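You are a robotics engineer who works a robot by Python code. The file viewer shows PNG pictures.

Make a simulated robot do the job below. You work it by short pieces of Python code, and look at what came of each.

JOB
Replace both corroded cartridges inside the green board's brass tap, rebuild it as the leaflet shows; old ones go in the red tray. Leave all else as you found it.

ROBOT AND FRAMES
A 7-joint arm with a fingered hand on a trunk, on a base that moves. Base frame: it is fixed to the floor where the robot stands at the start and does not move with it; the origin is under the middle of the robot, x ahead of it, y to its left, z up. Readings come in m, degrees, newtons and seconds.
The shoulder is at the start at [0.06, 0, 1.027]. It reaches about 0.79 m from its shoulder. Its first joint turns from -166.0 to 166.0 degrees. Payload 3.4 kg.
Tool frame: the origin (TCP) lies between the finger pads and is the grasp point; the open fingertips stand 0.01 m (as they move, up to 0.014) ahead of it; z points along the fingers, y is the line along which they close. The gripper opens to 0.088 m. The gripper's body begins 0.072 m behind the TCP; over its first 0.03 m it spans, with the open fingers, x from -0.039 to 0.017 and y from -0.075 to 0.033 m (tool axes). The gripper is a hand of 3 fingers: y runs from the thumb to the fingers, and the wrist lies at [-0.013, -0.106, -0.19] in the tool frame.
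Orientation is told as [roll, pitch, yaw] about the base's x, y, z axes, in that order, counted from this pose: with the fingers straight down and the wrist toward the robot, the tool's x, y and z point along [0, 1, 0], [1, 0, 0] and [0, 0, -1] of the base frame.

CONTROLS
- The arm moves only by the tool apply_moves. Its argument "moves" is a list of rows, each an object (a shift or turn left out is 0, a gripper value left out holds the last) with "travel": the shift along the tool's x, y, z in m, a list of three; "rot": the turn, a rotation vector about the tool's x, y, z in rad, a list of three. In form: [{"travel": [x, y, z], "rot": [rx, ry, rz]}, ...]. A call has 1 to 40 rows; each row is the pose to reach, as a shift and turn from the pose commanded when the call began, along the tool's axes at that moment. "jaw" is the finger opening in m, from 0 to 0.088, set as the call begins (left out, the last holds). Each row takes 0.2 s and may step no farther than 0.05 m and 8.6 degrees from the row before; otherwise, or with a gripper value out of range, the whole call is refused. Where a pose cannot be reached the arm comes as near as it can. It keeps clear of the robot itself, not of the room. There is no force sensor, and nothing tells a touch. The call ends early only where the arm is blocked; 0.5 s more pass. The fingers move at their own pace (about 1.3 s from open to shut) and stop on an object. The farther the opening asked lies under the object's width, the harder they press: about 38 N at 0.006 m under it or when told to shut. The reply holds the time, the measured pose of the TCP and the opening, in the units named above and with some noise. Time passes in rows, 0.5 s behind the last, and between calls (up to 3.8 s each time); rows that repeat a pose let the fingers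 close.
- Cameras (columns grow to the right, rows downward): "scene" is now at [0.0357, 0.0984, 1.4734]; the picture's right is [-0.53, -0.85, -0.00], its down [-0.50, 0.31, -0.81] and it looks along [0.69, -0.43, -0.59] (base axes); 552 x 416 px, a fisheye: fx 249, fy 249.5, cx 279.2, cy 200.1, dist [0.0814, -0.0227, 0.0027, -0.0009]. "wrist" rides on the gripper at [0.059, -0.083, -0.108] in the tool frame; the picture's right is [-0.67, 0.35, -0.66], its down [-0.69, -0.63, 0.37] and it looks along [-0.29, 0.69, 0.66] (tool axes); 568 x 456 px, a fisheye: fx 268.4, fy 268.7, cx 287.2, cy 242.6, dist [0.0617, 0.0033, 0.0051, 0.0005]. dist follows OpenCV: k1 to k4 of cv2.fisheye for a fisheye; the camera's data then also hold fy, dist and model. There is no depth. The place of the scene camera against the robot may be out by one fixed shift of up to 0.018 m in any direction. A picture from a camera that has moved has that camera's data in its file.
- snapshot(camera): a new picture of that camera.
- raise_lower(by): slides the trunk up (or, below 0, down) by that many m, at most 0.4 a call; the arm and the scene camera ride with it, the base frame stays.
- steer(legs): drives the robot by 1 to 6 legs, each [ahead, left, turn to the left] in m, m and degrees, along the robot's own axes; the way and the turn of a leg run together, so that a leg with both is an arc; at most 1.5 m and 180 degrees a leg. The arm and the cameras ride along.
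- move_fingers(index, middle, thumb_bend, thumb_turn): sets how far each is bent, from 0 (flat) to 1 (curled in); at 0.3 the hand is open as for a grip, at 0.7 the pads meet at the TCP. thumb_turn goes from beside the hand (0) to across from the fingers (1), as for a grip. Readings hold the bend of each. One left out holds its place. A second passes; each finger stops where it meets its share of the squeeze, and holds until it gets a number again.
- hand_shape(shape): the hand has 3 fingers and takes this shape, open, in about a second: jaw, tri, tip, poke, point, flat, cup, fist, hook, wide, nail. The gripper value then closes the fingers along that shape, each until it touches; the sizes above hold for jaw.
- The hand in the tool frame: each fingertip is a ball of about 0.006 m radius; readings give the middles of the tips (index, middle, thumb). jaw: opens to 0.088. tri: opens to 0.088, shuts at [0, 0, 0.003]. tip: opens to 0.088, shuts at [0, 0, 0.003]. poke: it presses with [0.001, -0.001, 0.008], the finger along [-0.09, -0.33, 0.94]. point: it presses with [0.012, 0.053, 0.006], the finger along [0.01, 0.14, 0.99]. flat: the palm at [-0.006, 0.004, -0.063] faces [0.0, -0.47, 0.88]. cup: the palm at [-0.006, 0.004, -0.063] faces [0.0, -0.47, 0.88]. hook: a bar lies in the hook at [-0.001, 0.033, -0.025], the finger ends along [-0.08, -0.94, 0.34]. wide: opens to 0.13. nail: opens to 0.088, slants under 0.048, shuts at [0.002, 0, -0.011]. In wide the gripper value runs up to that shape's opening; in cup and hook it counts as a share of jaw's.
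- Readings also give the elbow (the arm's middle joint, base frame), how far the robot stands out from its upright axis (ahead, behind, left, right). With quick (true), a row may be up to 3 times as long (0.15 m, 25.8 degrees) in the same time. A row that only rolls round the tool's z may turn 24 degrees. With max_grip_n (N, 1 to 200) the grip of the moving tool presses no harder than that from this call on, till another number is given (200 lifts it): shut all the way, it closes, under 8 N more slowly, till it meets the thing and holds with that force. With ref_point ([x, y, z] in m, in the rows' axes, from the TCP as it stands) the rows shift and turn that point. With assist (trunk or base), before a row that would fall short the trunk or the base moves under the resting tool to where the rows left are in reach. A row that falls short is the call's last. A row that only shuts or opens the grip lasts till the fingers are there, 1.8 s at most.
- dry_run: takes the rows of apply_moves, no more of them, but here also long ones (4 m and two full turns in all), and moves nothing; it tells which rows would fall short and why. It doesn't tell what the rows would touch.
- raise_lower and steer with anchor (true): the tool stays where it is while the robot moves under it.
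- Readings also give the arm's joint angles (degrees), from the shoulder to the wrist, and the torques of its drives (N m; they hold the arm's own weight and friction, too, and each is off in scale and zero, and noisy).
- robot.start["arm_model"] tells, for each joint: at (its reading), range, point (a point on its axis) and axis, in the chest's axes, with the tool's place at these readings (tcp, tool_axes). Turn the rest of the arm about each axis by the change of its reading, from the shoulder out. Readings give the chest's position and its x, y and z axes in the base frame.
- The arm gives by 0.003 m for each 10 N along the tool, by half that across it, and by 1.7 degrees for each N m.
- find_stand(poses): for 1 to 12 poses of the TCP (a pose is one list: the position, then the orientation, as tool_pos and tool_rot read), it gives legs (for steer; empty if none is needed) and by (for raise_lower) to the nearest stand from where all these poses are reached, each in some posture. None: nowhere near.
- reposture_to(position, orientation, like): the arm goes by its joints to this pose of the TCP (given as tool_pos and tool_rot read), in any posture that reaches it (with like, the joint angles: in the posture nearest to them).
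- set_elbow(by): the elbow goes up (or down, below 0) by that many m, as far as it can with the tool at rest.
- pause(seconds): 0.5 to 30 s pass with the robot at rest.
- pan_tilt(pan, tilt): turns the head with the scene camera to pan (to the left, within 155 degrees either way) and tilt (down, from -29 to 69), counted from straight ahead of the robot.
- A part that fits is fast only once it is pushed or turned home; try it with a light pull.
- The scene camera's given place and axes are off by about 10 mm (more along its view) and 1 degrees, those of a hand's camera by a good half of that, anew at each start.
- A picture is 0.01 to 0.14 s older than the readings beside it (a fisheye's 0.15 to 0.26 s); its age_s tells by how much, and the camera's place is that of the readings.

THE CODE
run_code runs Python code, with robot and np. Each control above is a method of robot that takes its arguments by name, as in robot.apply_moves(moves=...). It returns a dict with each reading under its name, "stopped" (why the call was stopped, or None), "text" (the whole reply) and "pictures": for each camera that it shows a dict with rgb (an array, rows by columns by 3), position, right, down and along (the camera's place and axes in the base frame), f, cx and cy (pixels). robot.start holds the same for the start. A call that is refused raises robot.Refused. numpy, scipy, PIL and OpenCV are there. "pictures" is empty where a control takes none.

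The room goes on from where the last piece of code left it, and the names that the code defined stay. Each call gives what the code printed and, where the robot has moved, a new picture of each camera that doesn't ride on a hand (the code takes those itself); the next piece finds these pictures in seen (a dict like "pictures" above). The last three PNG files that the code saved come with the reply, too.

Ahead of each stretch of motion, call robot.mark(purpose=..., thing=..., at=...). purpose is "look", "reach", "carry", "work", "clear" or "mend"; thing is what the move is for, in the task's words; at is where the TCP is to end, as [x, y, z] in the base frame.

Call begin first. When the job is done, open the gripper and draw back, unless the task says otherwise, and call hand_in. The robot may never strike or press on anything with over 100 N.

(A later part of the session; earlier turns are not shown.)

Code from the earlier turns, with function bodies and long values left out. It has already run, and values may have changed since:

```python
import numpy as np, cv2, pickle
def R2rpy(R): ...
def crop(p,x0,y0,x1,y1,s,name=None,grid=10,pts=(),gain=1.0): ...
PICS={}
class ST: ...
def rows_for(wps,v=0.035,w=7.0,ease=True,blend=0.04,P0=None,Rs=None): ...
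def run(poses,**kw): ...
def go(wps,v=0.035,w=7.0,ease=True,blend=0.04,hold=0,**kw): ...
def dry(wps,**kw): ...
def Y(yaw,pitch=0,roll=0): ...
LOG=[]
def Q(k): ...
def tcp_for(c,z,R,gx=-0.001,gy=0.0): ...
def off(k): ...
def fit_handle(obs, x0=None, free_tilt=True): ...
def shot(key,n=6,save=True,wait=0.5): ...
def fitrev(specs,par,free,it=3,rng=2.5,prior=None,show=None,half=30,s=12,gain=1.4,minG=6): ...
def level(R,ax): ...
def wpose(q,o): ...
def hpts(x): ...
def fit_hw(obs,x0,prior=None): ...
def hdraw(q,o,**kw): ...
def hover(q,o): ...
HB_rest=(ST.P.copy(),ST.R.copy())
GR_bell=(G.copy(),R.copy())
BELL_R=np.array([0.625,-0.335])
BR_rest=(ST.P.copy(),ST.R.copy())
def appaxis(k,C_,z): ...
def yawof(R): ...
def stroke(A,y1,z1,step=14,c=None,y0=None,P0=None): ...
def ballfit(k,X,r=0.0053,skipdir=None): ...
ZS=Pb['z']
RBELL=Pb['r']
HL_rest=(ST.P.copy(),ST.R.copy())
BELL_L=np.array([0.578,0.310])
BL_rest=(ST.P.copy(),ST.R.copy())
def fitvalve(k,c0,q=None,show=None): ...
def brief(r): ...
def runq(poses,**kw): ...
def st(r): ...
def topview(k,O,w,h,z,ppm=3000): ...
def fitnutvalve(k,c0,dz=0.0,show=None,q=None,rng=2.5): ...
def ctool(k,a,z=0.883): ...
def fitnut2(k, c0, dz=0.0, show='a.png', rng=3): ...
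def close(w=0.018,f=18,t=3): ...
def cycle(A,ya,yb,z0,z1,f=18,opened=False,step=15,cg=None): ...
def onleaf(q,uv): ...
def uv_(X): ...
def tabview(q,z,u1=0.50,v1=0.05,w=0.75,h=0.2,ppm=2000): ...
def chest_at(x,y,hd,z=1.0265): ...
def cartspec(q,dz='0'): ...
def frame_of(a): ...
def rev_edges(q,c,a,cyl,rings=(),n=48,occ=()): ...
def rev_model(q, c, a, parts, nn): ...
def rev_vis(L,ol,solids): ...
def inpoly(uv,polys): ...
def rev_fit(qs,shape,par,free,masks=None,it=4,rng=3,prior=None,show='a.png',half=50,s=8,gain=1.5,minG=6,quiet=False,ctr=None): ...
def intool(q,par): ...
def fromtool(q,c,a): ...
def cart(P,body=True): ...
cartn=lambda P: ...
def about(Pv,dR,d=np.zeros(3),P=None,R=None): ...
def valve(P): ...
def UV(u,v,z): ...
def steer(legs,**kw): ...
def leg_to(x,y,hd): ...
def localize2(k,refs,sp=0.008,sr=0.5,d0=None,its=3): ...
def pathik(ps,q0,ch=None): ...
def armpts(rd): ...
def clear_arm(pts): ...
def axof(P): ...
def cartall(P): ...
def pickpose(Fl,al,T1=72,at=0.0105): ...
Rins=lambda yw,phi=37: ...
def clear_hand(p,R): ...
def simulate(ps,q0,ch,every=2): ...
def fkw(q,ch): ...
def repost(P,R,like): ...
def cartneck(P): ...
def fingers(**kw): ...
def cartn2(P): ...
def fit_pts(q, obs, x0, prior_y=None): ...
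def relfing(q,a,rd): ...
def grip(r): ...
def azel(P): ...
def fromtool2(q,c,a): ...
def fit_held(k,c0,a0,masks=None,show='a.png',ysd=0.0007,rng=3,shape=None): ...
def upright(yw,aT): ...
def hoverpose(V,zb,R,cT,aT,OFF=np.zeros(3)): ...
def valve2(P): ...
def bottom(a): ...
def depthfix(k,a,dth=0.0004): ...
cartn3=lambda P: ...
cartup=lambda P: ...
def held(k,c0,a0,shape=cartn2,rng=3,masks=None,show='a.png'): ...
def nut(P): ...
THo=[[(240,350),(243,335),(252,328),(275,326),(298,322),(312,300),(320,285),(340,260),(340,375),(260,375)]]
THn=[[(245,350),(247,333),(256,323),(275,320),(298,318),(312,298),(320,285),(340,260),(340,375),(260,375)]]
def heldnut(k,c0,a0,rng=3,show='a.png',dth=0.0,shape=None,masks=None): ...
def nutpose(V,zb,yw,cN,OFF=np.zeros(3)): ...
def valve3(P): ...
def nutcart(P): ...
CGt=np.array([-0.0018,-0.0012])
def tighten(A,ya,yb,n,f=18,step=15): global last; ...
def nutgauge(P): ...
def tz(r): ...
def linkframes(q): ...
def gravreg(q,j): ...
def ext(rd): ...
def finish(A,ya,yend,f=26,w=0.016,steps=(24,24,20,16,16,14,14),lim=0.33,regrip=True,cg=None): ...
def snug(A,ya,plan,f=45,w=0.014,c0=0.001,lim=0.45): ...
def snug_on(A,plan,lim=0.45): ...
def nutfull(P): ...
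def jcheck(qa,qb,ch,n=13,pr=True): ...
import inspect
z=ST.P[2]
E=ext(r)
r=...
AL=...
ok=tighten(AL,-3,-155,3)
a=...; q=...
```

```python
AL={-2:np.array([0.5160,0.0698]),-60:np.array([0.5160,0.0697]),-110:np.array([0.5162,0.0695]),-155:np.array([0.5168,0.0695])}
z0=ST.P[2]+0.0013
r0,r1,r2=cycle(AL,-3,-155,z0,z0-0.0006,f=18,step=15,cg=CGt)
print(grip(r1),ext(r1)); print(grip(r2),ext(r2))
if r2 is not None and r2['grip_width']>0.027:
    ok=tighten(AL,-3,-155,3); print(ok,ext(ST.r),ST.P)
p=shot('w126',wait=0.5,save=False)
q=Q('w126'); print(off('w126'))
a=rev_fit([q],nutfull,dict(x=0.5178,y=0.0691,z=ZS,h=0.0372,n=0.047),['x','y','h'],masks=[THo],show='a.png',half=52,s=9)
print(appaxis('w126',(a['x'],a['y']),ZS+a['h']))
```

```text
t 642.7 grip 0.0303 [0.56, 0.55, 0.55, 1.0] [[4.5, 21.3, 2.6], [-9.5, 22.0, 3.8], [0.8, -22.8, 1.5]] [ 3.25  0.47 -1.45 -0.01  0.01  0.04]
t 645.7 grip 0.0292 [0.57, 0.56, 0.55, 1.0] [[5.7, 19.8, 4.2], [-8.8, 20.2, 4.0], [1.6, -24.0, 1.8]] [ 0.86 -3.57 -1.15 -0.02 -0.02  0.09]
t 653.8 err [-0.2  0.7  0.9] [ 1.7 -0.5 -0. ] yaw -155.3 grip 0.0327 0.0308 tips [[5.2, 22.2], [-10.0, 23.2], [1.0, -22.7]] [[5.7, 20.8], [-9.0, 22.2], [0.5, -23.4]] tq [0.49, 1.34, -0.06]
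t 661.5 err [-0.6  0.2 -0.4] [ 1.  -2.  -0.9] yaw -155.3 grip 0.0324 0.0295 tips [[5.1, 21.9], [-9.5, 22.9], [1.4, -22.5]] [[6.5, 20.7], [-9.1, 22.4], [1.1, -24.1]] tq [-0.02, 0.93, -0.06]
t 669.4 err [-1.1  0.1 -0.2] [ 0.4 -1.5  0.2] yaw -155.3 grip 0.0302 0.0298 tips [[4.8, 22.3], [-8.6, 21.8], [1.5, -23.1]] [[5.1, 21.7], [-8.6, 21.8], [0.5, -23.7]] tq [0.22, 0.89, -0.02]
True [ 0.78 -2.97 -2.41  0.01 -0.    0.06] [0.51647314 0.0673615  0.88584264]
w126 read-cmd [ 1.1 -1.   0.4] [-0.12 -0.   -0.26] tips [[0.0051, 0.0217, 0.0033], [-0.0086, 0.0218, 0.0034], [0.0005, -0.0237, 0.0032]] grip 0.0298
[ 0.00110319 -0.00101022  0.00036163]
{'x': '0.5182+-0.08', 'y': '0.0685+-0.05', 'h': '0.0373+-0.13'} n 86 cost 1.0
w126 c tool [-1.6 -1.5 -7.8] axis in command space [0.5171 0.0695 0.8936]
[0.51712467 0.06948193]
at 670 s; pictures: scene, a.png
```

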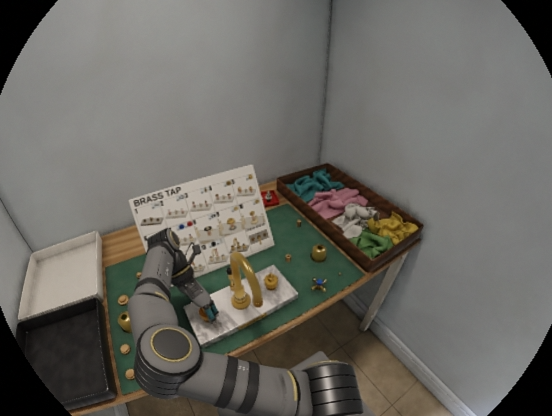

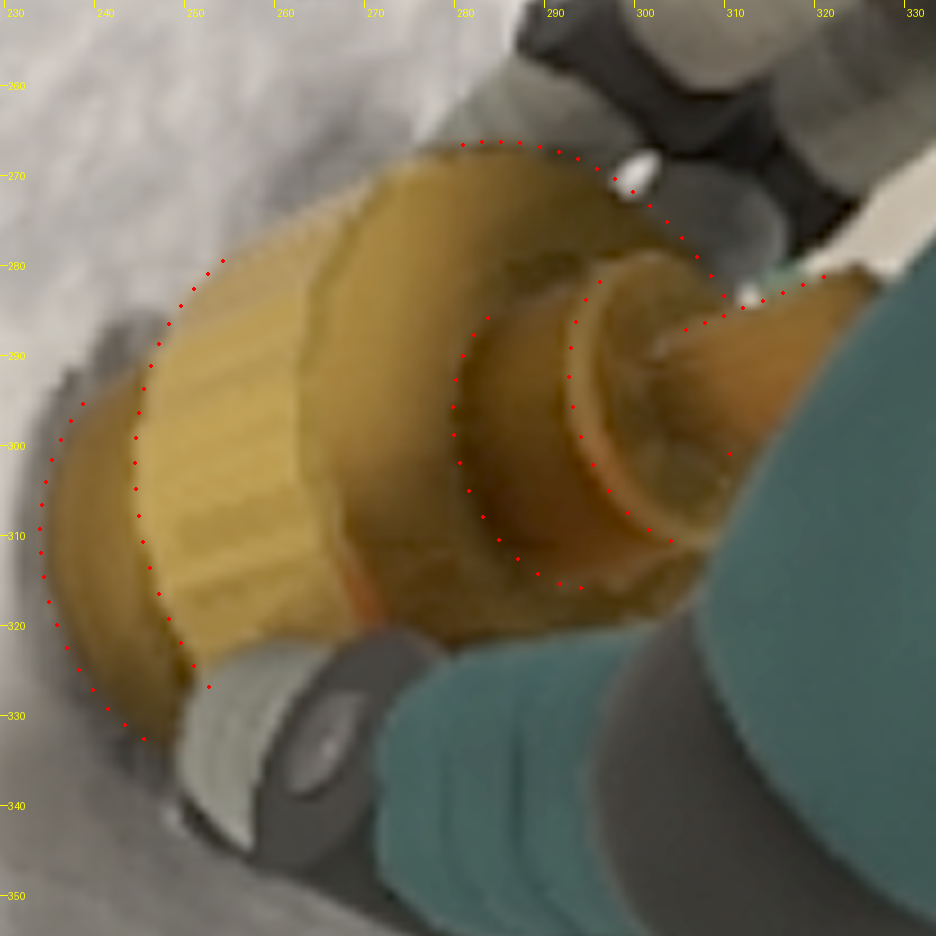

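```python
AL[-155]=np.array([0.5168,0.0691])
ok=tighten(AL,-3,-155,1); E=ext(ST.r); print(ok,E,ST.P)
if ok and E[5]<0.16:
    d=finish(AL,-3,-155,steps=(48,30,22,18,16,16),lim=0.30); print(d)
print(ST.P,yawof(ST.R))
```

```text
t 677.7 err [ 0.   0.6 -0.7] [ 0.9 -0.5 -0.1] yaw -155.0 grip 0.0314 0.0302 tips [[5.3, 22.4], [-9.8, 21.8], [0.0, -24.5]] [[5.5, 19.5], [-8.9, 21.1], [-0.2, -25.0]] tq [0.11, 0.71, 0.02]
True [ 0.17 -2.15 -1.72 -0.01 -0.02  0.1 ] [0.51647314 0.0669615  0.88520931]
closed t 682.1 grip 0.0308 [0.56, 0.55, 0.55, 1.0] [[4.9, 22.2, 2.7], [-9.4, 22.6, 3.5], [0.1, -23.4, 3.0]] [ 1.57  0.9  -2.22 -0.01  0.01  0.02]
yaw -51.0 -51.3 err [ 1.3  0.6 -1.2] grip 0.0308 [[4.7, 21.2], [-9.2, 21.6], [0.9, -23.0]] F [ 2.2  3.8 -1.1] Tz 0.1
yaw -81.0 -81.3 err [ 2.1  1.2 -0.4] grip 0.0299 [[4.7, 21.2], [-9.2, 21.6], [1.9, -22.4]] F [ 6.6  1.4 -0.7] Tz 0.11
yaw -103.0 -102.8 err [ 2.8  0.4 -1.3] grip 0.0293 [[4.7, 21.2], [-9.2, 21.6], [-1.0, -22.6]] F [7.6 1.  0.4] Tz 0.18
yaw -121.0 -120.7 err [ 3.3  0.1 -0. ] grip 0.0283 [[7.6, 20.9], [-9.2, 22.8], [-3.6, -22.9]] F [ 6.8 -1.4 -0.3] Tz 0.25
yaw -137.0 -136.2 err [ 3.5 -2.2 -0.2] grip 0.0283 [[5.9, 18.5], [-9.2, 22.8], [-2.5, -24.1]] F [ 8.7 -3.3  0.4] Tz 0.51
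STOP
134
[0.51690997 0.06712517 0.88465097] -137.0
at 689 s; pictures: scene
```

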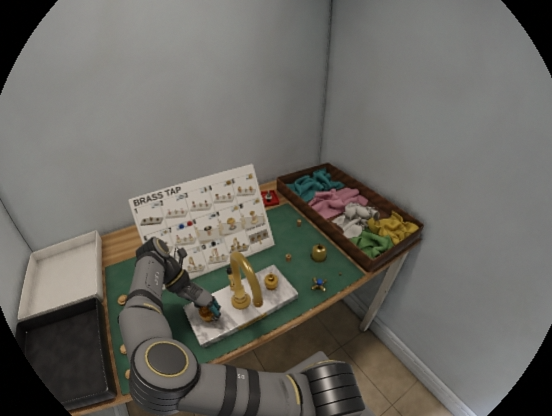

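```python
p=shot('w127',wait=0.5,save=False); print(ext(ST.r))
q=Q('w127'); print(off('w127'))
a=rev_fit([q],nutfull,dict(x=0.5178,y=0.0691,z=ZS,h=0.0362,n=0.047),['x','y','h'],masks=[THo],show='a.png',half=52,s=9)
print(appaxis('w127',(a['x'],a['y']),ZS+a['h']))
a=rev_fit([q],nutgauge,dict(x=0.5178,y=0.0691,z=ZS,h=0.0362,n=0.047),['x','y','h'],masks=[THo],show='b.png',half=52,s=9)
for k in ['w46','w49','w50','w51','w52','w43']:
    try:
        b=rev_fit([Q(k)],nutfull,dict(x=0.527 if k in('w46','w43') else 0.518,y=0.0685,z=ZS,h=0.0362,n=0.047),['x','y','h'],masks=[THo],show=None)
    except Exception as e: print(k,e)
```

```text
w127 read-cmd [ 3.  -1.7  0.7] [-0.26  0.17  0.71] tips [[0.0059, 0.0185, 0.0025], [-0.0092, 0.0228, 0.0027], [-0.0003, -0.0243, 0.0025]] grip 0.0272
[ 8.18 -3.76 -0.25 -0.01  0.    0.41]
[ 0.00304036 -0.00173536  0.00065175]
{'x': '0.5178+-0.08', 'y': '0.0687+-0.08', 'h': '0.0364+-0.14'} n 74 cost 1.17
w127 c tool [-3.9 -0.7 -7.8] axis in command space [0.5148 0.0704 0.8924]
[0.51482191 0.07044357]
{'x': '0.5178+-0.09', 'y': '0.0689+-0.09', 'h': '0.0363+-0.15'} n 57 cost 1.05
{'x': '0.5266+-0.10', 'y': '0.0699+-0.07', 'h': '0.0364+-0.15'} n 78 cost 1.08
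{'x': '0.5189+-0.09', 'y': '0.0687+-0.05', 'h': '0.0365+-0.13'} n 89 cost 0.92
{'x': '0.5196+-0.08', 'y': '0.0686+-0.07', 'h': '0.0361+-0.14'} n 81 cost 1.28
{'x': '0.5179+-0.08', 'y': '0.0696+-0.09', 'h': '0.0366+-0.16'} n 77 cost 1.05
{'x': '0.5173+-0.08', 'y': '0.0702+-0.09', 'h': '0.0368+-0.15'} n 93 cost 1.15
{'x': '0.5261+-0.09', 'y': '0.0699+-0.07', 'h': '0.0406+-0.18'} n 58 cost 1.15
at 689 s; pictures: scene, a.png, b.png
```

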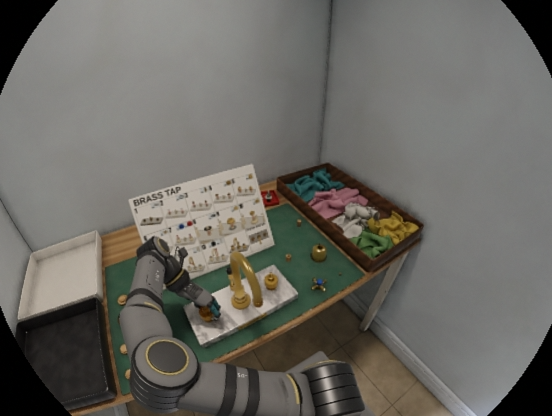

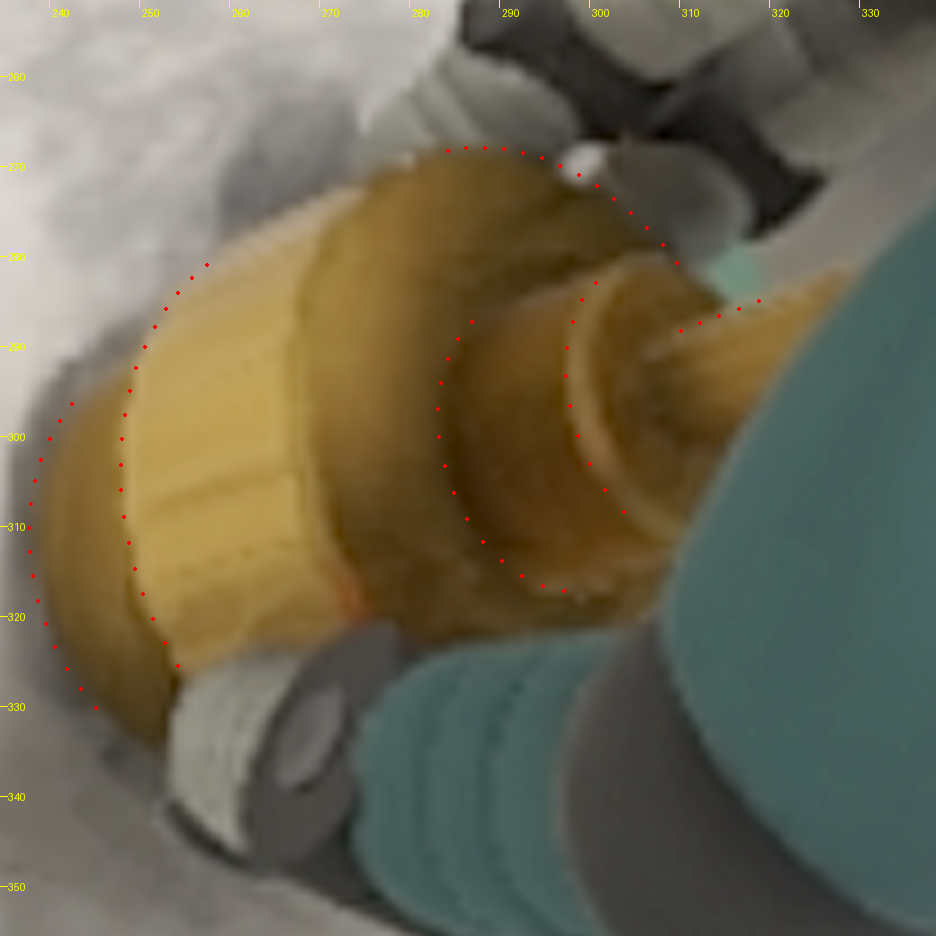

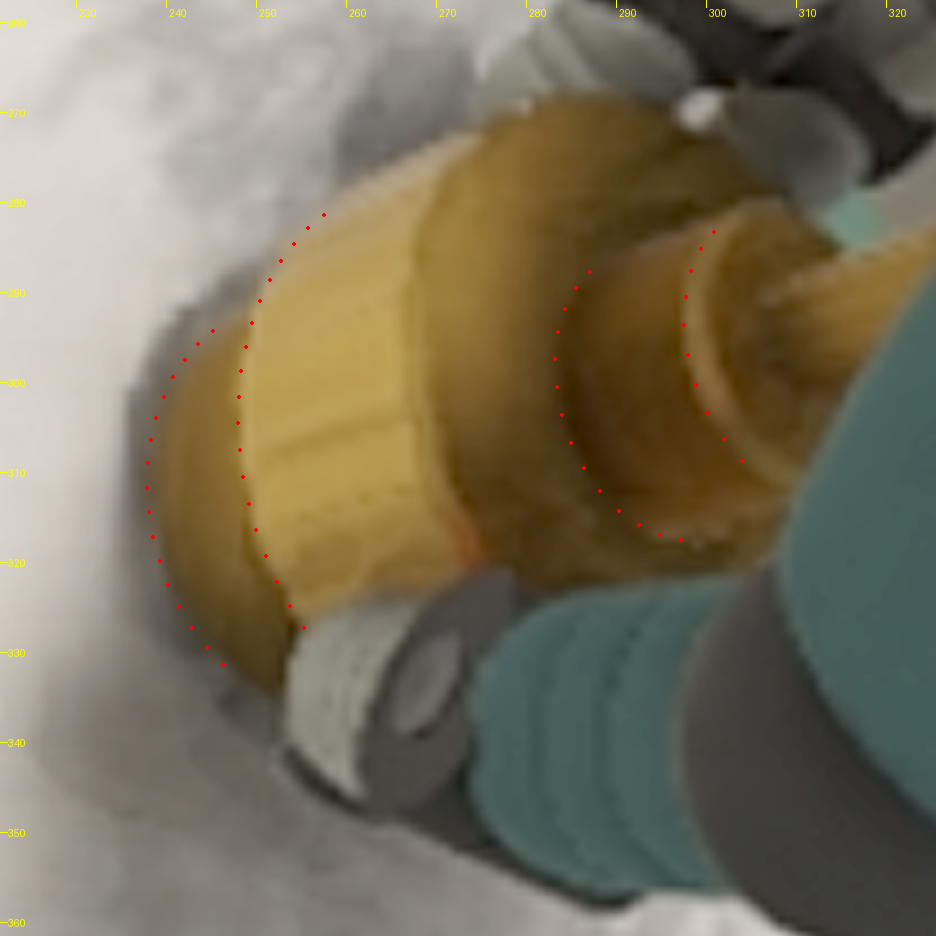

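```python
print(len(LOG),[type(x) for x in LOG[-1]])
for i,L in enumerate(LOG):
    rd=[x for x in L if isinstance(x,dict)]
    if not rd: continue
    rd=rd[0]
    try:
        P=np.array(rd['tool_pos'])
        if abs(P[2]-0.886)<0.008 and 0.02<rd['grip_width']<0.036 and (np.hypot(P[0]-0.52,P[1]-0.069)<0.015 or np.hypot(P[0]-0.555,P[1]+0.13)<0.015):
            E=ext(rd)
            if abs(E[5])>0.13: print(i,rd['time_s'],P,rd['tool_rot'][2],rd['grip_width'],E)
    except Exception as e: pass
```

```text
309 [<class 'numpy.ndarray'>, <class 'numpy.ndarray'>, <class 'dict'>]
29 69.0 [ 0.5558 -0.129   0.8849] 157.2 0.0282 [-3.67  5.32 -0.52  0.05 -0.02 -0.14]
92 212.1 [0.5185 0.0675 0.8844] -125.9 0.0283 [ 2.7  -2.22 -1.57  0.01 -0.01 -0.39]
94 215.0 [0.5196 0.0664 0.8839] -119.3 0.0248 [ 1.546e+01 -5.680e+00 -1.150e+00 -1.000e-02 -1.000e-02 -1.400e-01]
96 217.4 [0.5205 0.068  0.8843] -107.1 0.0252 [16.91 -1.71  0.47 -0.    0.02 -0.14]
239 552.9 [ 0.5508 -0.1331  0.8836] 138.6 0.0262 [-3.51 -4.02 -2.56 -0.07  0.03  0.15]
251 568.8 [ 0.5508 -0.1269  0.8833] 69.7 0.0269 [-3.47  2.14 -1.17 -0.01  0.02  0.16]
252 569.9 [ 0.5506 -0.1274  0.8837] 57.7 0.0269 [-4.35  3.79 -1.17  0.01  0.01  0.19]
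253 570.8 [ 0.5512 -0.1258  0.8831] 46.1 0.0253 [-6.76  5.06 -2.72 -0.01  0.01  0.26]
254 571.9 [ 0.5521 -0.1249  0.8826] 35.0 0.0245 [-5.71  4.98 -2.34  0.02 -0.02  0.3 ]
257 577.2 [ 0.55   -0.1271  0.882 ] 74.0 0.0247 [-7.4   2.18 -3.37 -0.01  0.02  0.25]
258 578.3 [ 0.5487 -0.1258  0.8833] 65.2 0.0248 [-12.29   3.31  -3.41  -0.02   0.02   0.35]
261 583.1 [ 0.5519 -0.1283  0.8842] 79.9 0.0228 [-1.2  -1.81 -3.27 -0.01  0.03  0.24]
262 584.1 [ 0.553  -0.1274  0.8838] 71.8 0.0227 [ 2.27 -1.68 -1.33  0.01 -0.03  0.42]
263 585.7 [ 0.5553 -0.1289  0.8831] 82.7 0.0235 [ 1.046e+01 -1.370e+00 -4.300e-01 -1.000e-02  0.000e+00  2.900e-01]
264 586.5 [ 0.5554 -0.1293  0.8839] 82.5 0.023 [ 7.74 -0.82 -7.43 -0.01  0.02  0.27]
306 686.6 [0.5205 0.0684 0.8835] -102.8 0.0293 [ 7.57  0.99  0.41  0.   -0.02  0.18]
307 687.7 [0.5206 0.0675 0.8847] -120.7 0.0283 [ 6.83 -1.43 -0.29 -0.04 -0.03  0.25]
308 688.8 [0.5204 0.0649 0.8845] -136.2 0.0283 [ 8.67 -3.33  0.44 -0.01 -0.02  0.51]
at 689 s; pictures: none, as the robot has not moved
```

```python
rd0=ST.r
P0=ST.P.copy(); R1=Y(-135.5)
r=runq([(P0+np.array([0.001,-0.0005,0.0012]),R1),(P0+np.array([0.0012,-0.0006,0.0026]),R1),(P0+np.array([0.0012,-0.0006,0.0026]),R1)])
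print(st(r),ext(r),r['tool_pos'],rd0['tool_pos'])
for i,L in enumerate(LOG):
    if 8<=i<=28 or 64<=i<=90:
        rd=L[2]; print(i,rd['time_s'],np.round(L[0],4),np.round(R2rpy(L[1]),1),rd['grip_width'],np.round(rd['joint angles']).astype(int).tolist())
print(BL_rest,BR_rest,HL_rest,HB_rest)
```

```text
t 690.4 err [  3.  -10.6  -0.4] yaw -135.9 grip 0.0142 q [112, -63, 107, 87, 34, 102, 133] [  5.53 -21.61  -3.34  -0.05  -0.05   0.16] [0.5211, 0.0559, 0.8869] [0.5203, 0.0648, 0.8845]
8 21.0 [ 0.5105 -0.2721  0.8588] [-1.7 -2.9 53. ] 0.0005 [59, 25, 4, 111, 45, 59, -129]
9 23.5 [ 0.5105 -0.2721  0.8858] [-1.7 -2.9 53. ] 0.0 [59, 22, 4, 111, 44, 62, -127]
10 26.5 [ 0.5263 -0.2997  0.8814] [30.9 11.1  8.6] 0.0357 [54, 34, -5, 96, 45, 66, -69]
11 28.7 [ 0.5166 -0.2781  0.846 ] [31.3 11.4  9. ] 0.0356 [53, 34, -4, 103, 47, 61, -74]
12 30.2 [ 0.5166 -0.2781  0.846 ] [31.3 11.4  9. ] 0.0164 [53, 34, -4, 103, 47, 61, -74]
13 33.2 [ 0.5116 -0.2723  0.872 ] [ 0.  0. 53.] 0.0158 [57, 24, 5, 110, 41, 60, -123]
14 35.3 [ 0.51   -0.2716  0.8509] [ 2.8  9.5 53.2] 0.0153 [51, 25, 3, 109, 32, 55, -114]
15 36.8 [ 0.5098 -0.271   0.8454] [ 2.8  9.5 53.2] 0.0153 [51, 26, 3, 109, 33, 54, -114]
16 38.3 [ 0.5098 -0.271   0.8409] [ 2.8  9.5 53.2] 0.0153 [51, 27, 3, 109, 33, 53, -114]
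17 41.6 [ 0.5098 -0.271   0.8789] [ 2.8  9.5 53.2] 0.0365 [50, 22, 2, 108, 31, 58, -111]
18 43.8 [ 0.5552 -0.1301  0.9345] [ 0.  0. 53.] 0.0714 [42, 8, 12, 118, 44, 53, -103]
19 45.7 [ 0.5552 -0.1301  0.8795] [ 0.  0. 53.] 0.0714 [43, 16, 13, 121, 49, 45, -111]
20 47.5 [ 0.5552 -0.1301  0.8795] [ 0.  0. 53.] 0.0413 [43, 16, 13, 121, 49, 45, -111]
21 48.9 [ 0.5552 -0.1301  0.8875] [ 0.  0. 53.] 0.0405 [43, 14, 13, 121, 48, 46, -110]
22 53.8 [ 0.6223 -0.3346  0.8517] [ 0.  0. 53.] 0.0397 [52, 51, 4, 69, 37, 68, -111]
23 56.8 [ 0.6223 -0.3346  0.9067] [ 0.  0. 53.] 0.0679 [52, 46, 4, 67, 36, 74, -106]
24 59.3 [ 0.5552 -0.1293  0.9336] [ 0.  0. 45.] 0.0593 [42, 5, 12, 122, 47, 47, -98]
25 61.2 [ 0.556  -0.1296  0.8837] [ 0.  0. 45.] 0.0593 [42, 12, 13, 124, 52, 40, -107]
26 63.2 [ 0.556  -0.1296  0.8837] [ 0.  0. 45.] 0.0312 [42, 12, 13, 124, 52, 40, -107]
27 64.2 [ 0.556  -0.1296  0.8867] [ 0.  0. 45.] 0.029 [42, 12, 13, 124, 52, 41, -107]
28 66.3 [ 0.5555 -0.1299  0.8847] [ 0.  0. 77.] 0.0291 [42, 23, 13, 109, 37, 60, -120]
64 144.4 [ 0.5568 -0.1288  0.8902] [ 0.  0. 34.] 0.0324 [45, 8, 18, 128, 55, 33, -99]
65 146.9 [ 0.5526 -0.1301  0.8942] [  0.   0. 164.] 0.0286 [33, 41, 25, 82, -6, 96, -162]
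66 152.2 [ 0.5945 -0.2465  0.8452] [ 0.  0. 53.] 0.0286 [53, 36, 12, 97, 39, 53, -113]
67 153.7 [ 0.5945 -0.2465  0.8387] [ 0.  0. 53.] 0.0284 [53, 37, 12, 97, 39, 52, -114]
68 156.1 [ 0.5945 -0.2465  0.8767] [ 0.  0. 53.] 0.0518 [53, 32, 12, 97, 38, 56, -110]
69 160.4 [0.5279 0.0714 0.9623] [  0.    0.  -36.5] 0.0385 [70, -44, 84, 119, 14, 48, 57]
70 162.4 [0.5278 0.0675 0.9175] [  0.    0.  -36.5] 0.0385 [74, -45, 91, 123, 17, 41, 58]
71 164.0 [0.5278 0.0675 0.9175] [  0.    0.  -36.5] 0.0168 [74, -45, 92, 123, 17, 40, 58]
72 166.0 [0.5278 0.0675 0.9435] [  0.    0.  -36.5] 0.015 [71, -44, 87, 121, 15, 44, 57]
73 169.6 [0.4421 0.1758 0.8459] [  2.9   8.8 -36.3] 0.015 [73, -38, 116, 120, 8, 40, 88]
74 171.1 [0.4421 0.1758 0.8404] [  2.9   8.8 -36.3] 0.015 [74, -39, 116, 120, 9, 40, 88]
75 173.9 [0.4421 0.1758 0.8804] [  2.9   8.8 -36.3] 0.0354 [68, -34, 109, 119, 5, 46, 87]
76 176.3 [0.5274 0.0684 0.9355] [  0.   0. -15.] 0.0721 [60, -18, 82, 129, -20, 29, 64]
77 178.3 [0.527  0.0688 0.8807] [  0.   0. -15.] 0.0721 [80, -24, 104, 132, -17, 18, 68]
78 180.4 [0.527  0.0688 0.8807] [  0.   0. -15.] 0.0415 [80, -24, 104, 132, -17, 18, 68]
79 185.4 [0.5775 0.3099 0.8576] [0. 0. 5.] 0.039 [103, -54, 131, 82, 15, 32, 43]
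80 186.2 [0.5775 0.3099 0.8531] [0. 0. 5.] 0.039 [103, -54, 131, 82, 15, 32, 43]
81 187.2 [0.5775 0.3099 0.8516] [0. 0. 5.] 0.039 [103, -54, 132, 82, 15, 31, 43]
82 187.6 [0.5775 0.3099 0.8501] [0. 0. 5.] 0.0391 [103, -54, 132, 82, 15, 31, 44]
83 189.4 [0.5775 0.3099 0.9121] [0. 0. 5.] 0.0664 [102, -49, 128, 80, 14, 39, 41]
84 194.1 [0.5249 0.0668 0.9347] [   0.    0. -155.] 0.0562 [120, -60, 106, 78, 39, 115, 149]
85 196.6 [0.5254 0.0664 0.8847] [   0.    0. -155.] 0.0562 [120, -65, 109, 80, 43, 110, 149]
86 198.4 [0.5254 0.0664 0.8847] [   0.    0. -155.] 0.0312 [120, -65, 109, 80, 43, 109, 149]
87 201.2 [0.527  0.0697 0.8857] [ 0.  0. -3.] 0.0029 [76, -21, 97, 135, -8, 12, 46]
88 204.4 [0.527  0.0697 0.8857] [ 0.  0. -3.] 0.0561 [76, -20, 97, 135, -8, 12, 46]
89 207.7 [0.5165 0.0672 0.885 ] [   0.    0. -155.] 0.0551 [118, -65, 108, 82, 43, 109, 149]
90 209.1 [0.5144 0.068  0.885 ] [   0.    0. -155.] 0.0343 [118, -65, 108, 83, 43, 109, 149]
(array([0.57750904, 0.30988335, 0.85005726]), array([[-0.08715574,  0.9961947 ,  0.        ],
       [ 0.9961947 ,  0.08715574,  0.        ],
       [ 0.        ,  0.        , -1.        ]])) (array([ 0.62230136, -0.33459818,  0.8516982 ]), array([[-0.79863551,  0.60181502,  0.        ],
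       [ 0.60181502,  0.79863551,  0.        ],
       [ 0.        ,  0.        , -1.        ]])) (array([0.4421036 , 0.17577676, 0.84040825]), array([[ 0.59719598,  0.79671831, -0.09271951],
       [ 0.8004815 , -0.58466971,  0.13187376],
       [ 0.05085594, -0.15297473, -0.98692067]])) (array([ 0.50976816, -0.27103883,  0.84086284]), array([[-0.79533425,  0.59031991, -0.13771651],
       [ 0.60430059,  0.7899807 , -0.10368847],
       [ 0.04758401, -0.16568916, -0.98502937]]))
at 690 s; pictures: scene
```

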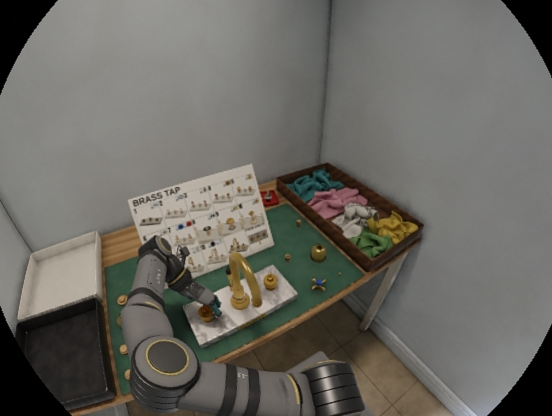

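```python
p=shot('w128',wait=0); print(ST.r['fingertips'],ST.r['tool_pos'],ST.P)
crop(p,200,220,360,380,6,'a.png',grid=10,gain=1.3)
```

```text
w128 read-cmd [ 2.8 -9.8 -0.3] [-0.46 -0.08 -0.41] tips [[0.0068, 0.0078, 0.0013], [-0.0099, 0.0177, 0.0044], [0.0128, 0.0018, -0.004]] grip 0.0142
[[0.0068, 0.0078, 0.0013], [-0.0099, 0.0177, 0.0044], [0.0128, 0.0018, -0.004]] [0.5211, 0.0559, 0.8869] [0.51810997 0.06652517 0.88725097]
at 690 s; pictures: w.png, a.png
```

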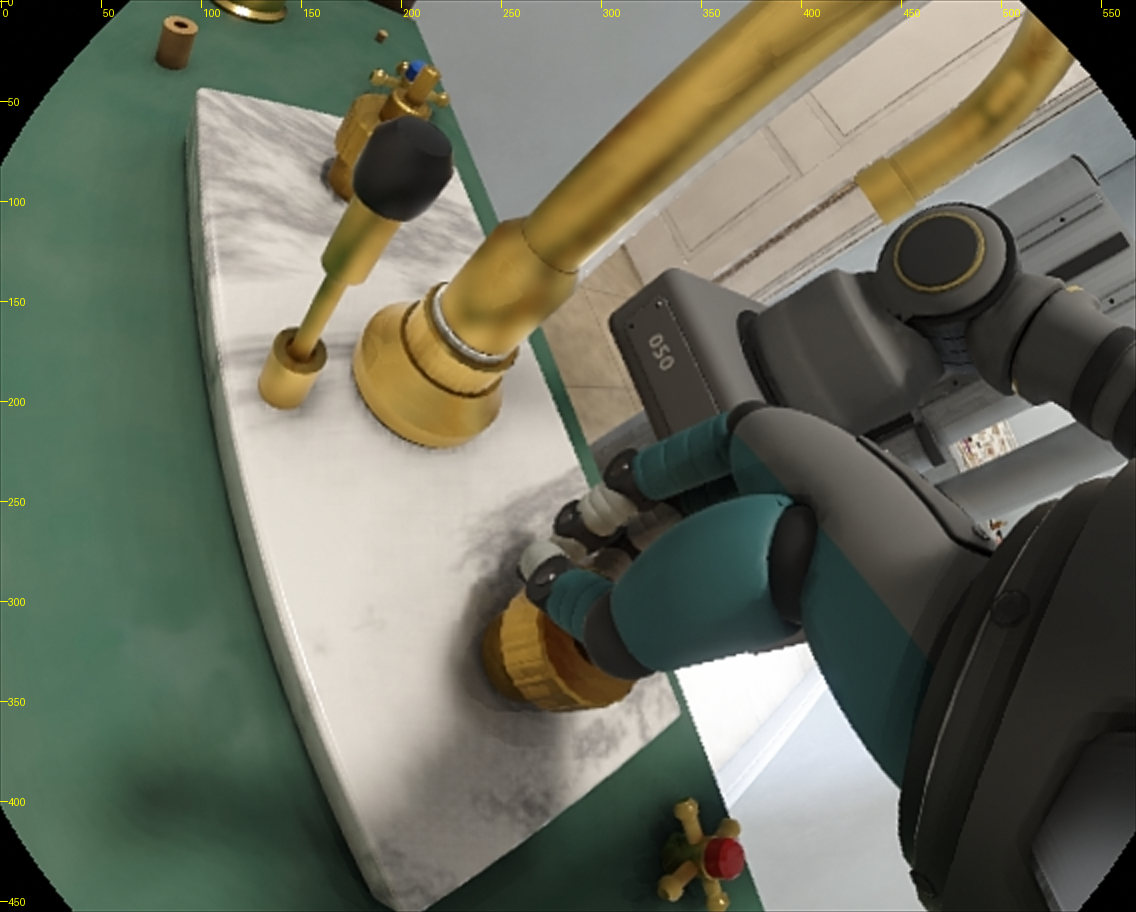

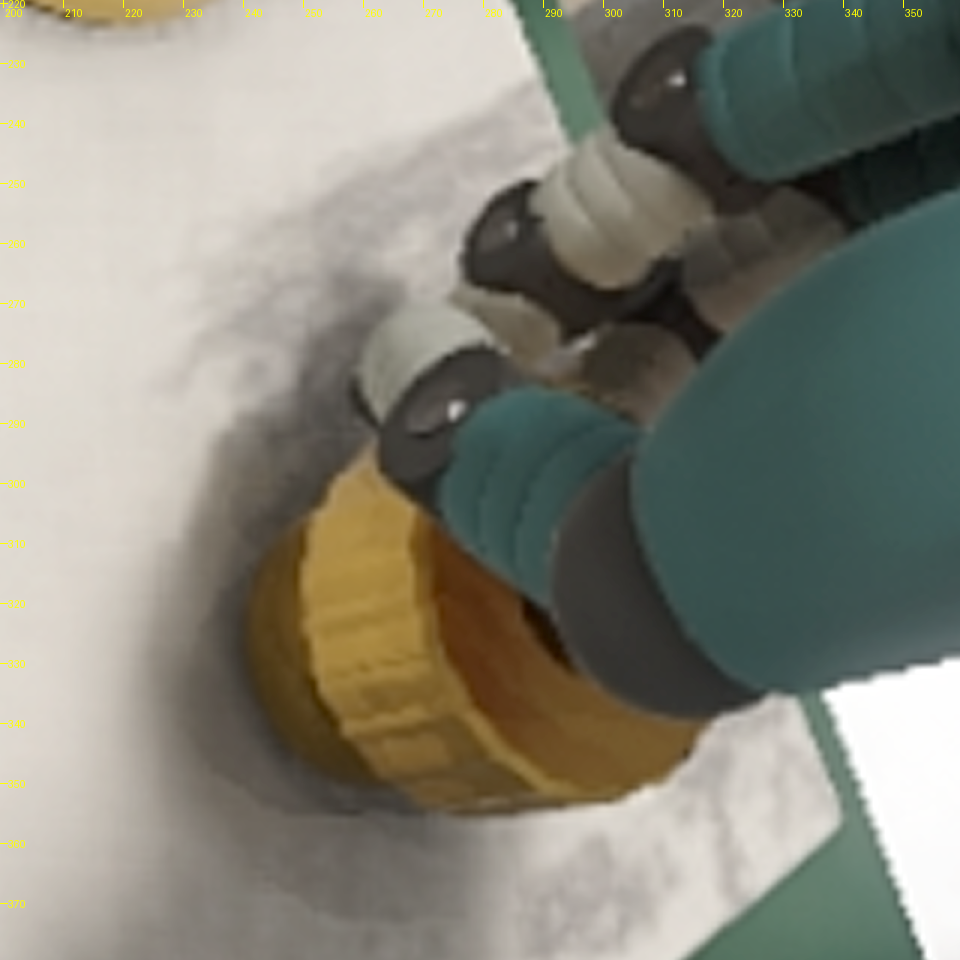

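```python
robot.mark(purpose='mend',thing='left knurled nut',at=[0.520,0.060,0.945])
R1=ST.R.copy()
Pa=np.array([0.5200,0.0580,0.8875])
r=runq([(Pa,R1)]*4+[(Pa+np.array([0,0.002,0.002]),R1)],jaw=0.066); print(st(r),grip(r),ext(r))
p=shot('w129',wait=0)
```

```text
t 692.2 err [0.5 0.3 0.2] yaw -135.4 grip 0.065 q [112, -63, 106, 87, 34, 102, 132] t 692.2 grip 0.065 [0.4, 0.4, 0.4, 0.99] [[5.1, 38.6, 3.6], [-9.4, 39.8, 2.4], [0.0, -39.9, 1.9]] [-0.06  0.71  1.24 -0.02 -0.01 -0.04]
w129 read-cmd [ 0.4 -0.1  1. ] [ 0.13 -0.05  0.14] tips [[0.0051, 0.0386, 0.0036], [-0.0094, 0.0398, 0.0024], [0.0, -0.0399, 0.0019]] grip 0.065
at 692 s; pictures: scene, w.png
```

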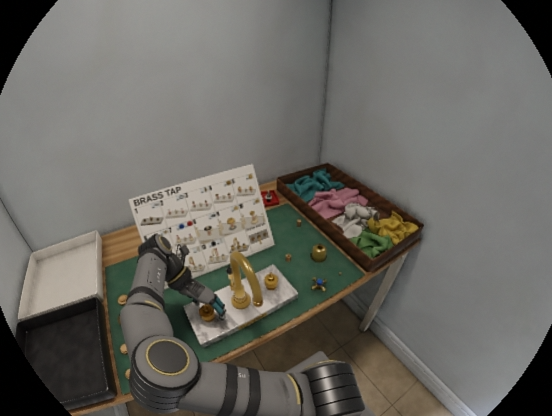

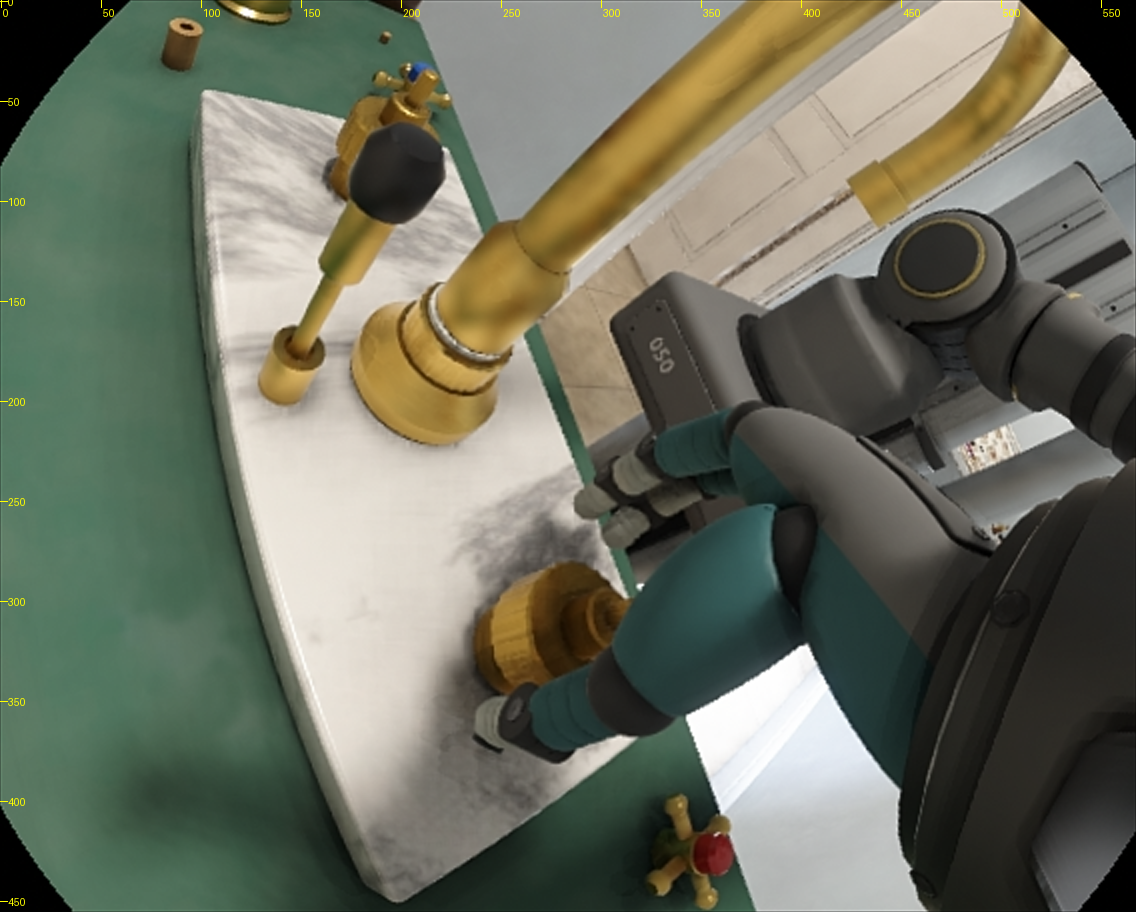

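```python
p=shot('w130',wait=0,save=False)
q=Q('w130')
a=rev_fit([q],nutfull,dict(x=0.5178,y=0.0691,z=ZS,h=0.0362,n=0.047),['x','y','h'],masks=[THo],show='a.png',half=52,s=9)
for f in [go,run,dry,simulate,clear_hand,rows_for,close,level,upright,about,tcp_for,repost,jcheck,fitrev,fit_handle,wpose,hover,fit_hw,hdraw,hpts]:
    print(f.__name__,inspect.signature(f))
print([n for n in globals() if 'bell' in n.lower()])
```

```text
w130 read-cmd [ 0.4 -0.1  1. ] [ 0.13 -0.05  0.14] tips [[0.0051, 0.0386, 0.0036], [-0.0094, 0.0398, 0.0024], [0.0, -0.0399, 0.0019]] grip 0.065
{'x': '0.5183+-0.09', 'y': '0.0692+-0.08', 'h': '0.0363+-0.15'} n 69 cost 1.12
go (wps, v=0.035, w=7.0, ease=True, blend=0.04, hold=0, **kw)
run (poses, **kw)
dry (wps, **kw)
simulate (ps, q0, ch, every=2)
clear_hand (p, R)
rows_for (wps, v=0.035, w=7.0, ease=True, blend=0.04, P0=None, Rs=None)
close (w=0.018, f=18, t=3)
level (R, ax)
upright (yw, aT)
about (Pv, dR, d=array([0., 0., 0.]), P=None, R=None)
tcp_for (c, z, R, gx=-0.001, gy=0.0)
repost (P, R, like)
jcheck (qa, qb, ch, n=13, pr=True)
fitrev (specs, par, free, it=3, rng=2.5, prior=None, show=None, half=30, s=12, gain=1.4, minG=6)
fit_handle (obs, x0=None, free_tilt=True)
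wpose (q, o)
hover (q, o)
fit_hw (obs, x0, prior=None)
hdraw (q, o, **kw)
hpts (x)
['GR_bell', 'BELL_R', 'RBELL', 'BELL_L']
at 692 s; pictures: a.png
```

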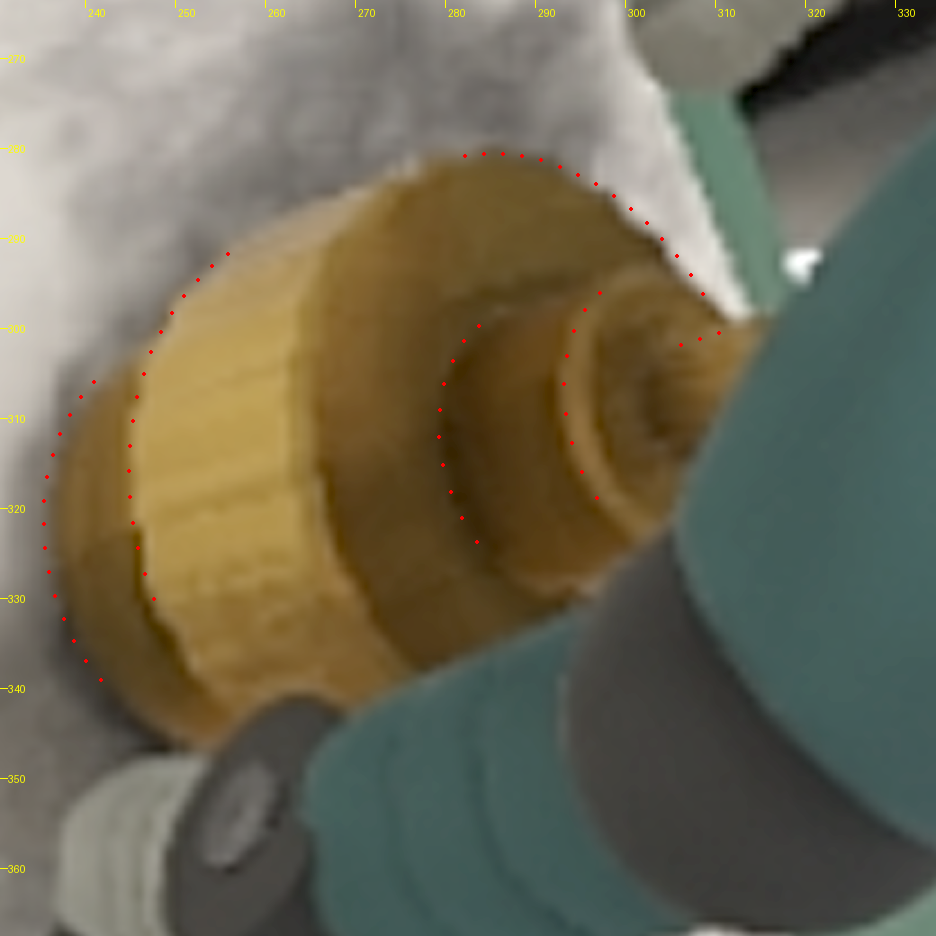

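```python
print(GR_bell,BELL_R,RBELL,BELL_L)
print(nut(dict(x=0,y=0,z=0,tx=0,ty=0)))
print(nutfull(dict(x=0,y=0,z=0,h=0.036,n=0.047)))
print(THn,THo)
for k in PICS:
    p=PICS[k]
    if 'P' in p and k in ['w%d'%i for i in list(range(1,14))+list(range(38,47))]: print(k,np.round(p['P'],4),np.round(R2rpy(p['R']),1),p['rd']['grip_width'],'d' in p, list(p.keys())[-4:])
crop(PICS['w123'],10,0,130,120,8,'a.png',grid=10)
crop(PICS['w43'],190,210,370,390,5,'b.png',grid=10)
crop(PICS['w45'],190,210,370,390,5,'c.png',grid=10)
```

```text
(array([ 0.55516456, -0.13014977,  0.8795    ]), array([[-0.79863551,  0.60181502,  0.        ],
       [ 0.60181502,  0.79863551,  0.        ],
       [ 0.        ,  0.        , -1.        ]])) [ 0.625 -0.335] 0.027802912001915835 [0.578 0.31 ]
([('c', 0.0195, -0.0003), ('c', 0.0095, 0), ('c', 0.019600000000000003, -0.0185, -90, 90), ('s', 0.0198, -0.0185, 0)], [(0.0198, -0.0185, 0)])
([('c', 0.0155, 0, -60, 60), ('c', 0.0196, 0.017499999999999998, -85, 85), ('c', 0.0195, 0.035699999999999996, 90, 270), ('c', 0.0092, 0.036, -70, 70), ('c', 0.0086, 0.047, -70, 70), ('s', 0.0038, 0.048, 0.062), ('c', 0.0035, 0.0621, 90, 270)], [(0.0198, 0.017499999999999998, 0.036), (0.0088, 0.036, 0.047), (0.0038, 0.047, 0.062)])
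[[(245, 350), (247, 333), (256, 323), (275, 320), (298, 318), (312, 298), (320, 285), (340, 260), (340, 375), (260, 375)]] [[(240, 350), (243, 335), (252, 328), (275, 326), (298, 322), (312, 300), (320, 285), (340, 260), (340, 375), (260, 375)]]
w2 [ 0.7  -0.15  1.06] [0. 0. 8.] 0.0873 False ['P', 'R', 'rd', 'pose']
w3 [ 0.555 -0.14   1.035] [ 0.  0. 53.] 0.0382 False ['P', 'R', 'rd', 'pose']
w4 [ 0.5576 -0.1307  0.955 ] [ 0.  0. 53.] 0.0382 False ['P', 'R', 'rd', 'pose']
w5 [ 0.5564 -0.1306  0.9292] [ 0.  0. 53.] 0.0382 False ['P', 'R', 'rd', 'pose']
w6 [ 0.5564 -0.1306  0.9292] [ 0.  0. 53.] 0.0139 False ['R', 'rd', 'pose', 'settled']
w7 [ 0.5564 -0.1306  0.9562] [ 0.  0. 53.] 0.0115 False ['P', 'R', 'rd', 'pose']
w8 [ 0.5125 -0.2748  0.895 ] [ 0.  0. 53.] 0.0111 False ['P', 'R', 'rd', 'pose']
w9 [ 0.5125 -0.2748  0.895 ] [ 0.  0. 53.] 0.011 False ['rd', 'rd0', 'pose', 'settled']
w10 [ 0.5077 -0.273   0.8693] [-1.7 -2.9 53. ] 0.0117 False ['rd', 'rd0', 'pose', 'settled']
w11 [ 0.5105 -0.2721  0.8588] [-1.7 -2.9 53. ] 0.0005 False ['rd', 'rd0', 'pose', 'settled']
w12 [ 0.5105 -0.2721  0.8858] [-1.7 -2.9 53. ] 0.0 False ['rd', 'rd0', 'pose', 'settled']
w13 [ 0.5263 -0.2997  0.8814] [30.9 11.1  8.6] 0.0357 False ['rd', 'rd0', 'pose', 'settled']
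w38 [0.5279 0.0714 0.9623] [  0.    0.  -36.5] 0.0385 False ['rd', 'rd0', 'pose', 'settled']
w39 [0.5278 0.0675 0.9175] [  0.    0.  -36.5] 0.0168 False ['rd', 'rd0', 'pose', 'settled']
w40 [0.5278 0.0675 0.9435] [  0.    0.  -36.5] 0.015 False ['rd', 'rd0', 'pose', 'settled']
w41 [0.4421 0.1758 0.8459] [  2.9   8.8 -36.3] 0.015 False ['rd', 'rd0', 'pose', 'settled']
w42 [0.5274 0.0684 0.9355] [  0.   0. -15.] 0.0721 False ['rd', 'rd0', 'pose', 'settled']
w43 [0.527  0.0688 0.8807] [  0.   0. -15.] 0.0415 False ['rd', 'rd0', 'pose', 'settled']
w44 [0.5775 0.3099 0.8531] [0. 0. 5.] 0.039 False ['rd', 'rd0', 'pose', 'settled']
w45 [0.5249 0.0668 0.9347] [   0.    0. -155.] 0.0562 False ['rd', 'rd0', 'pose', 'settled']
w46 [0.5254 0.0664 0.8847] [   0.    0. -155.] 0.0312 False ['rd', 'rd0', 'pose', 'settled']
at 692 s; pictures: a.png, b.png, c.png
```

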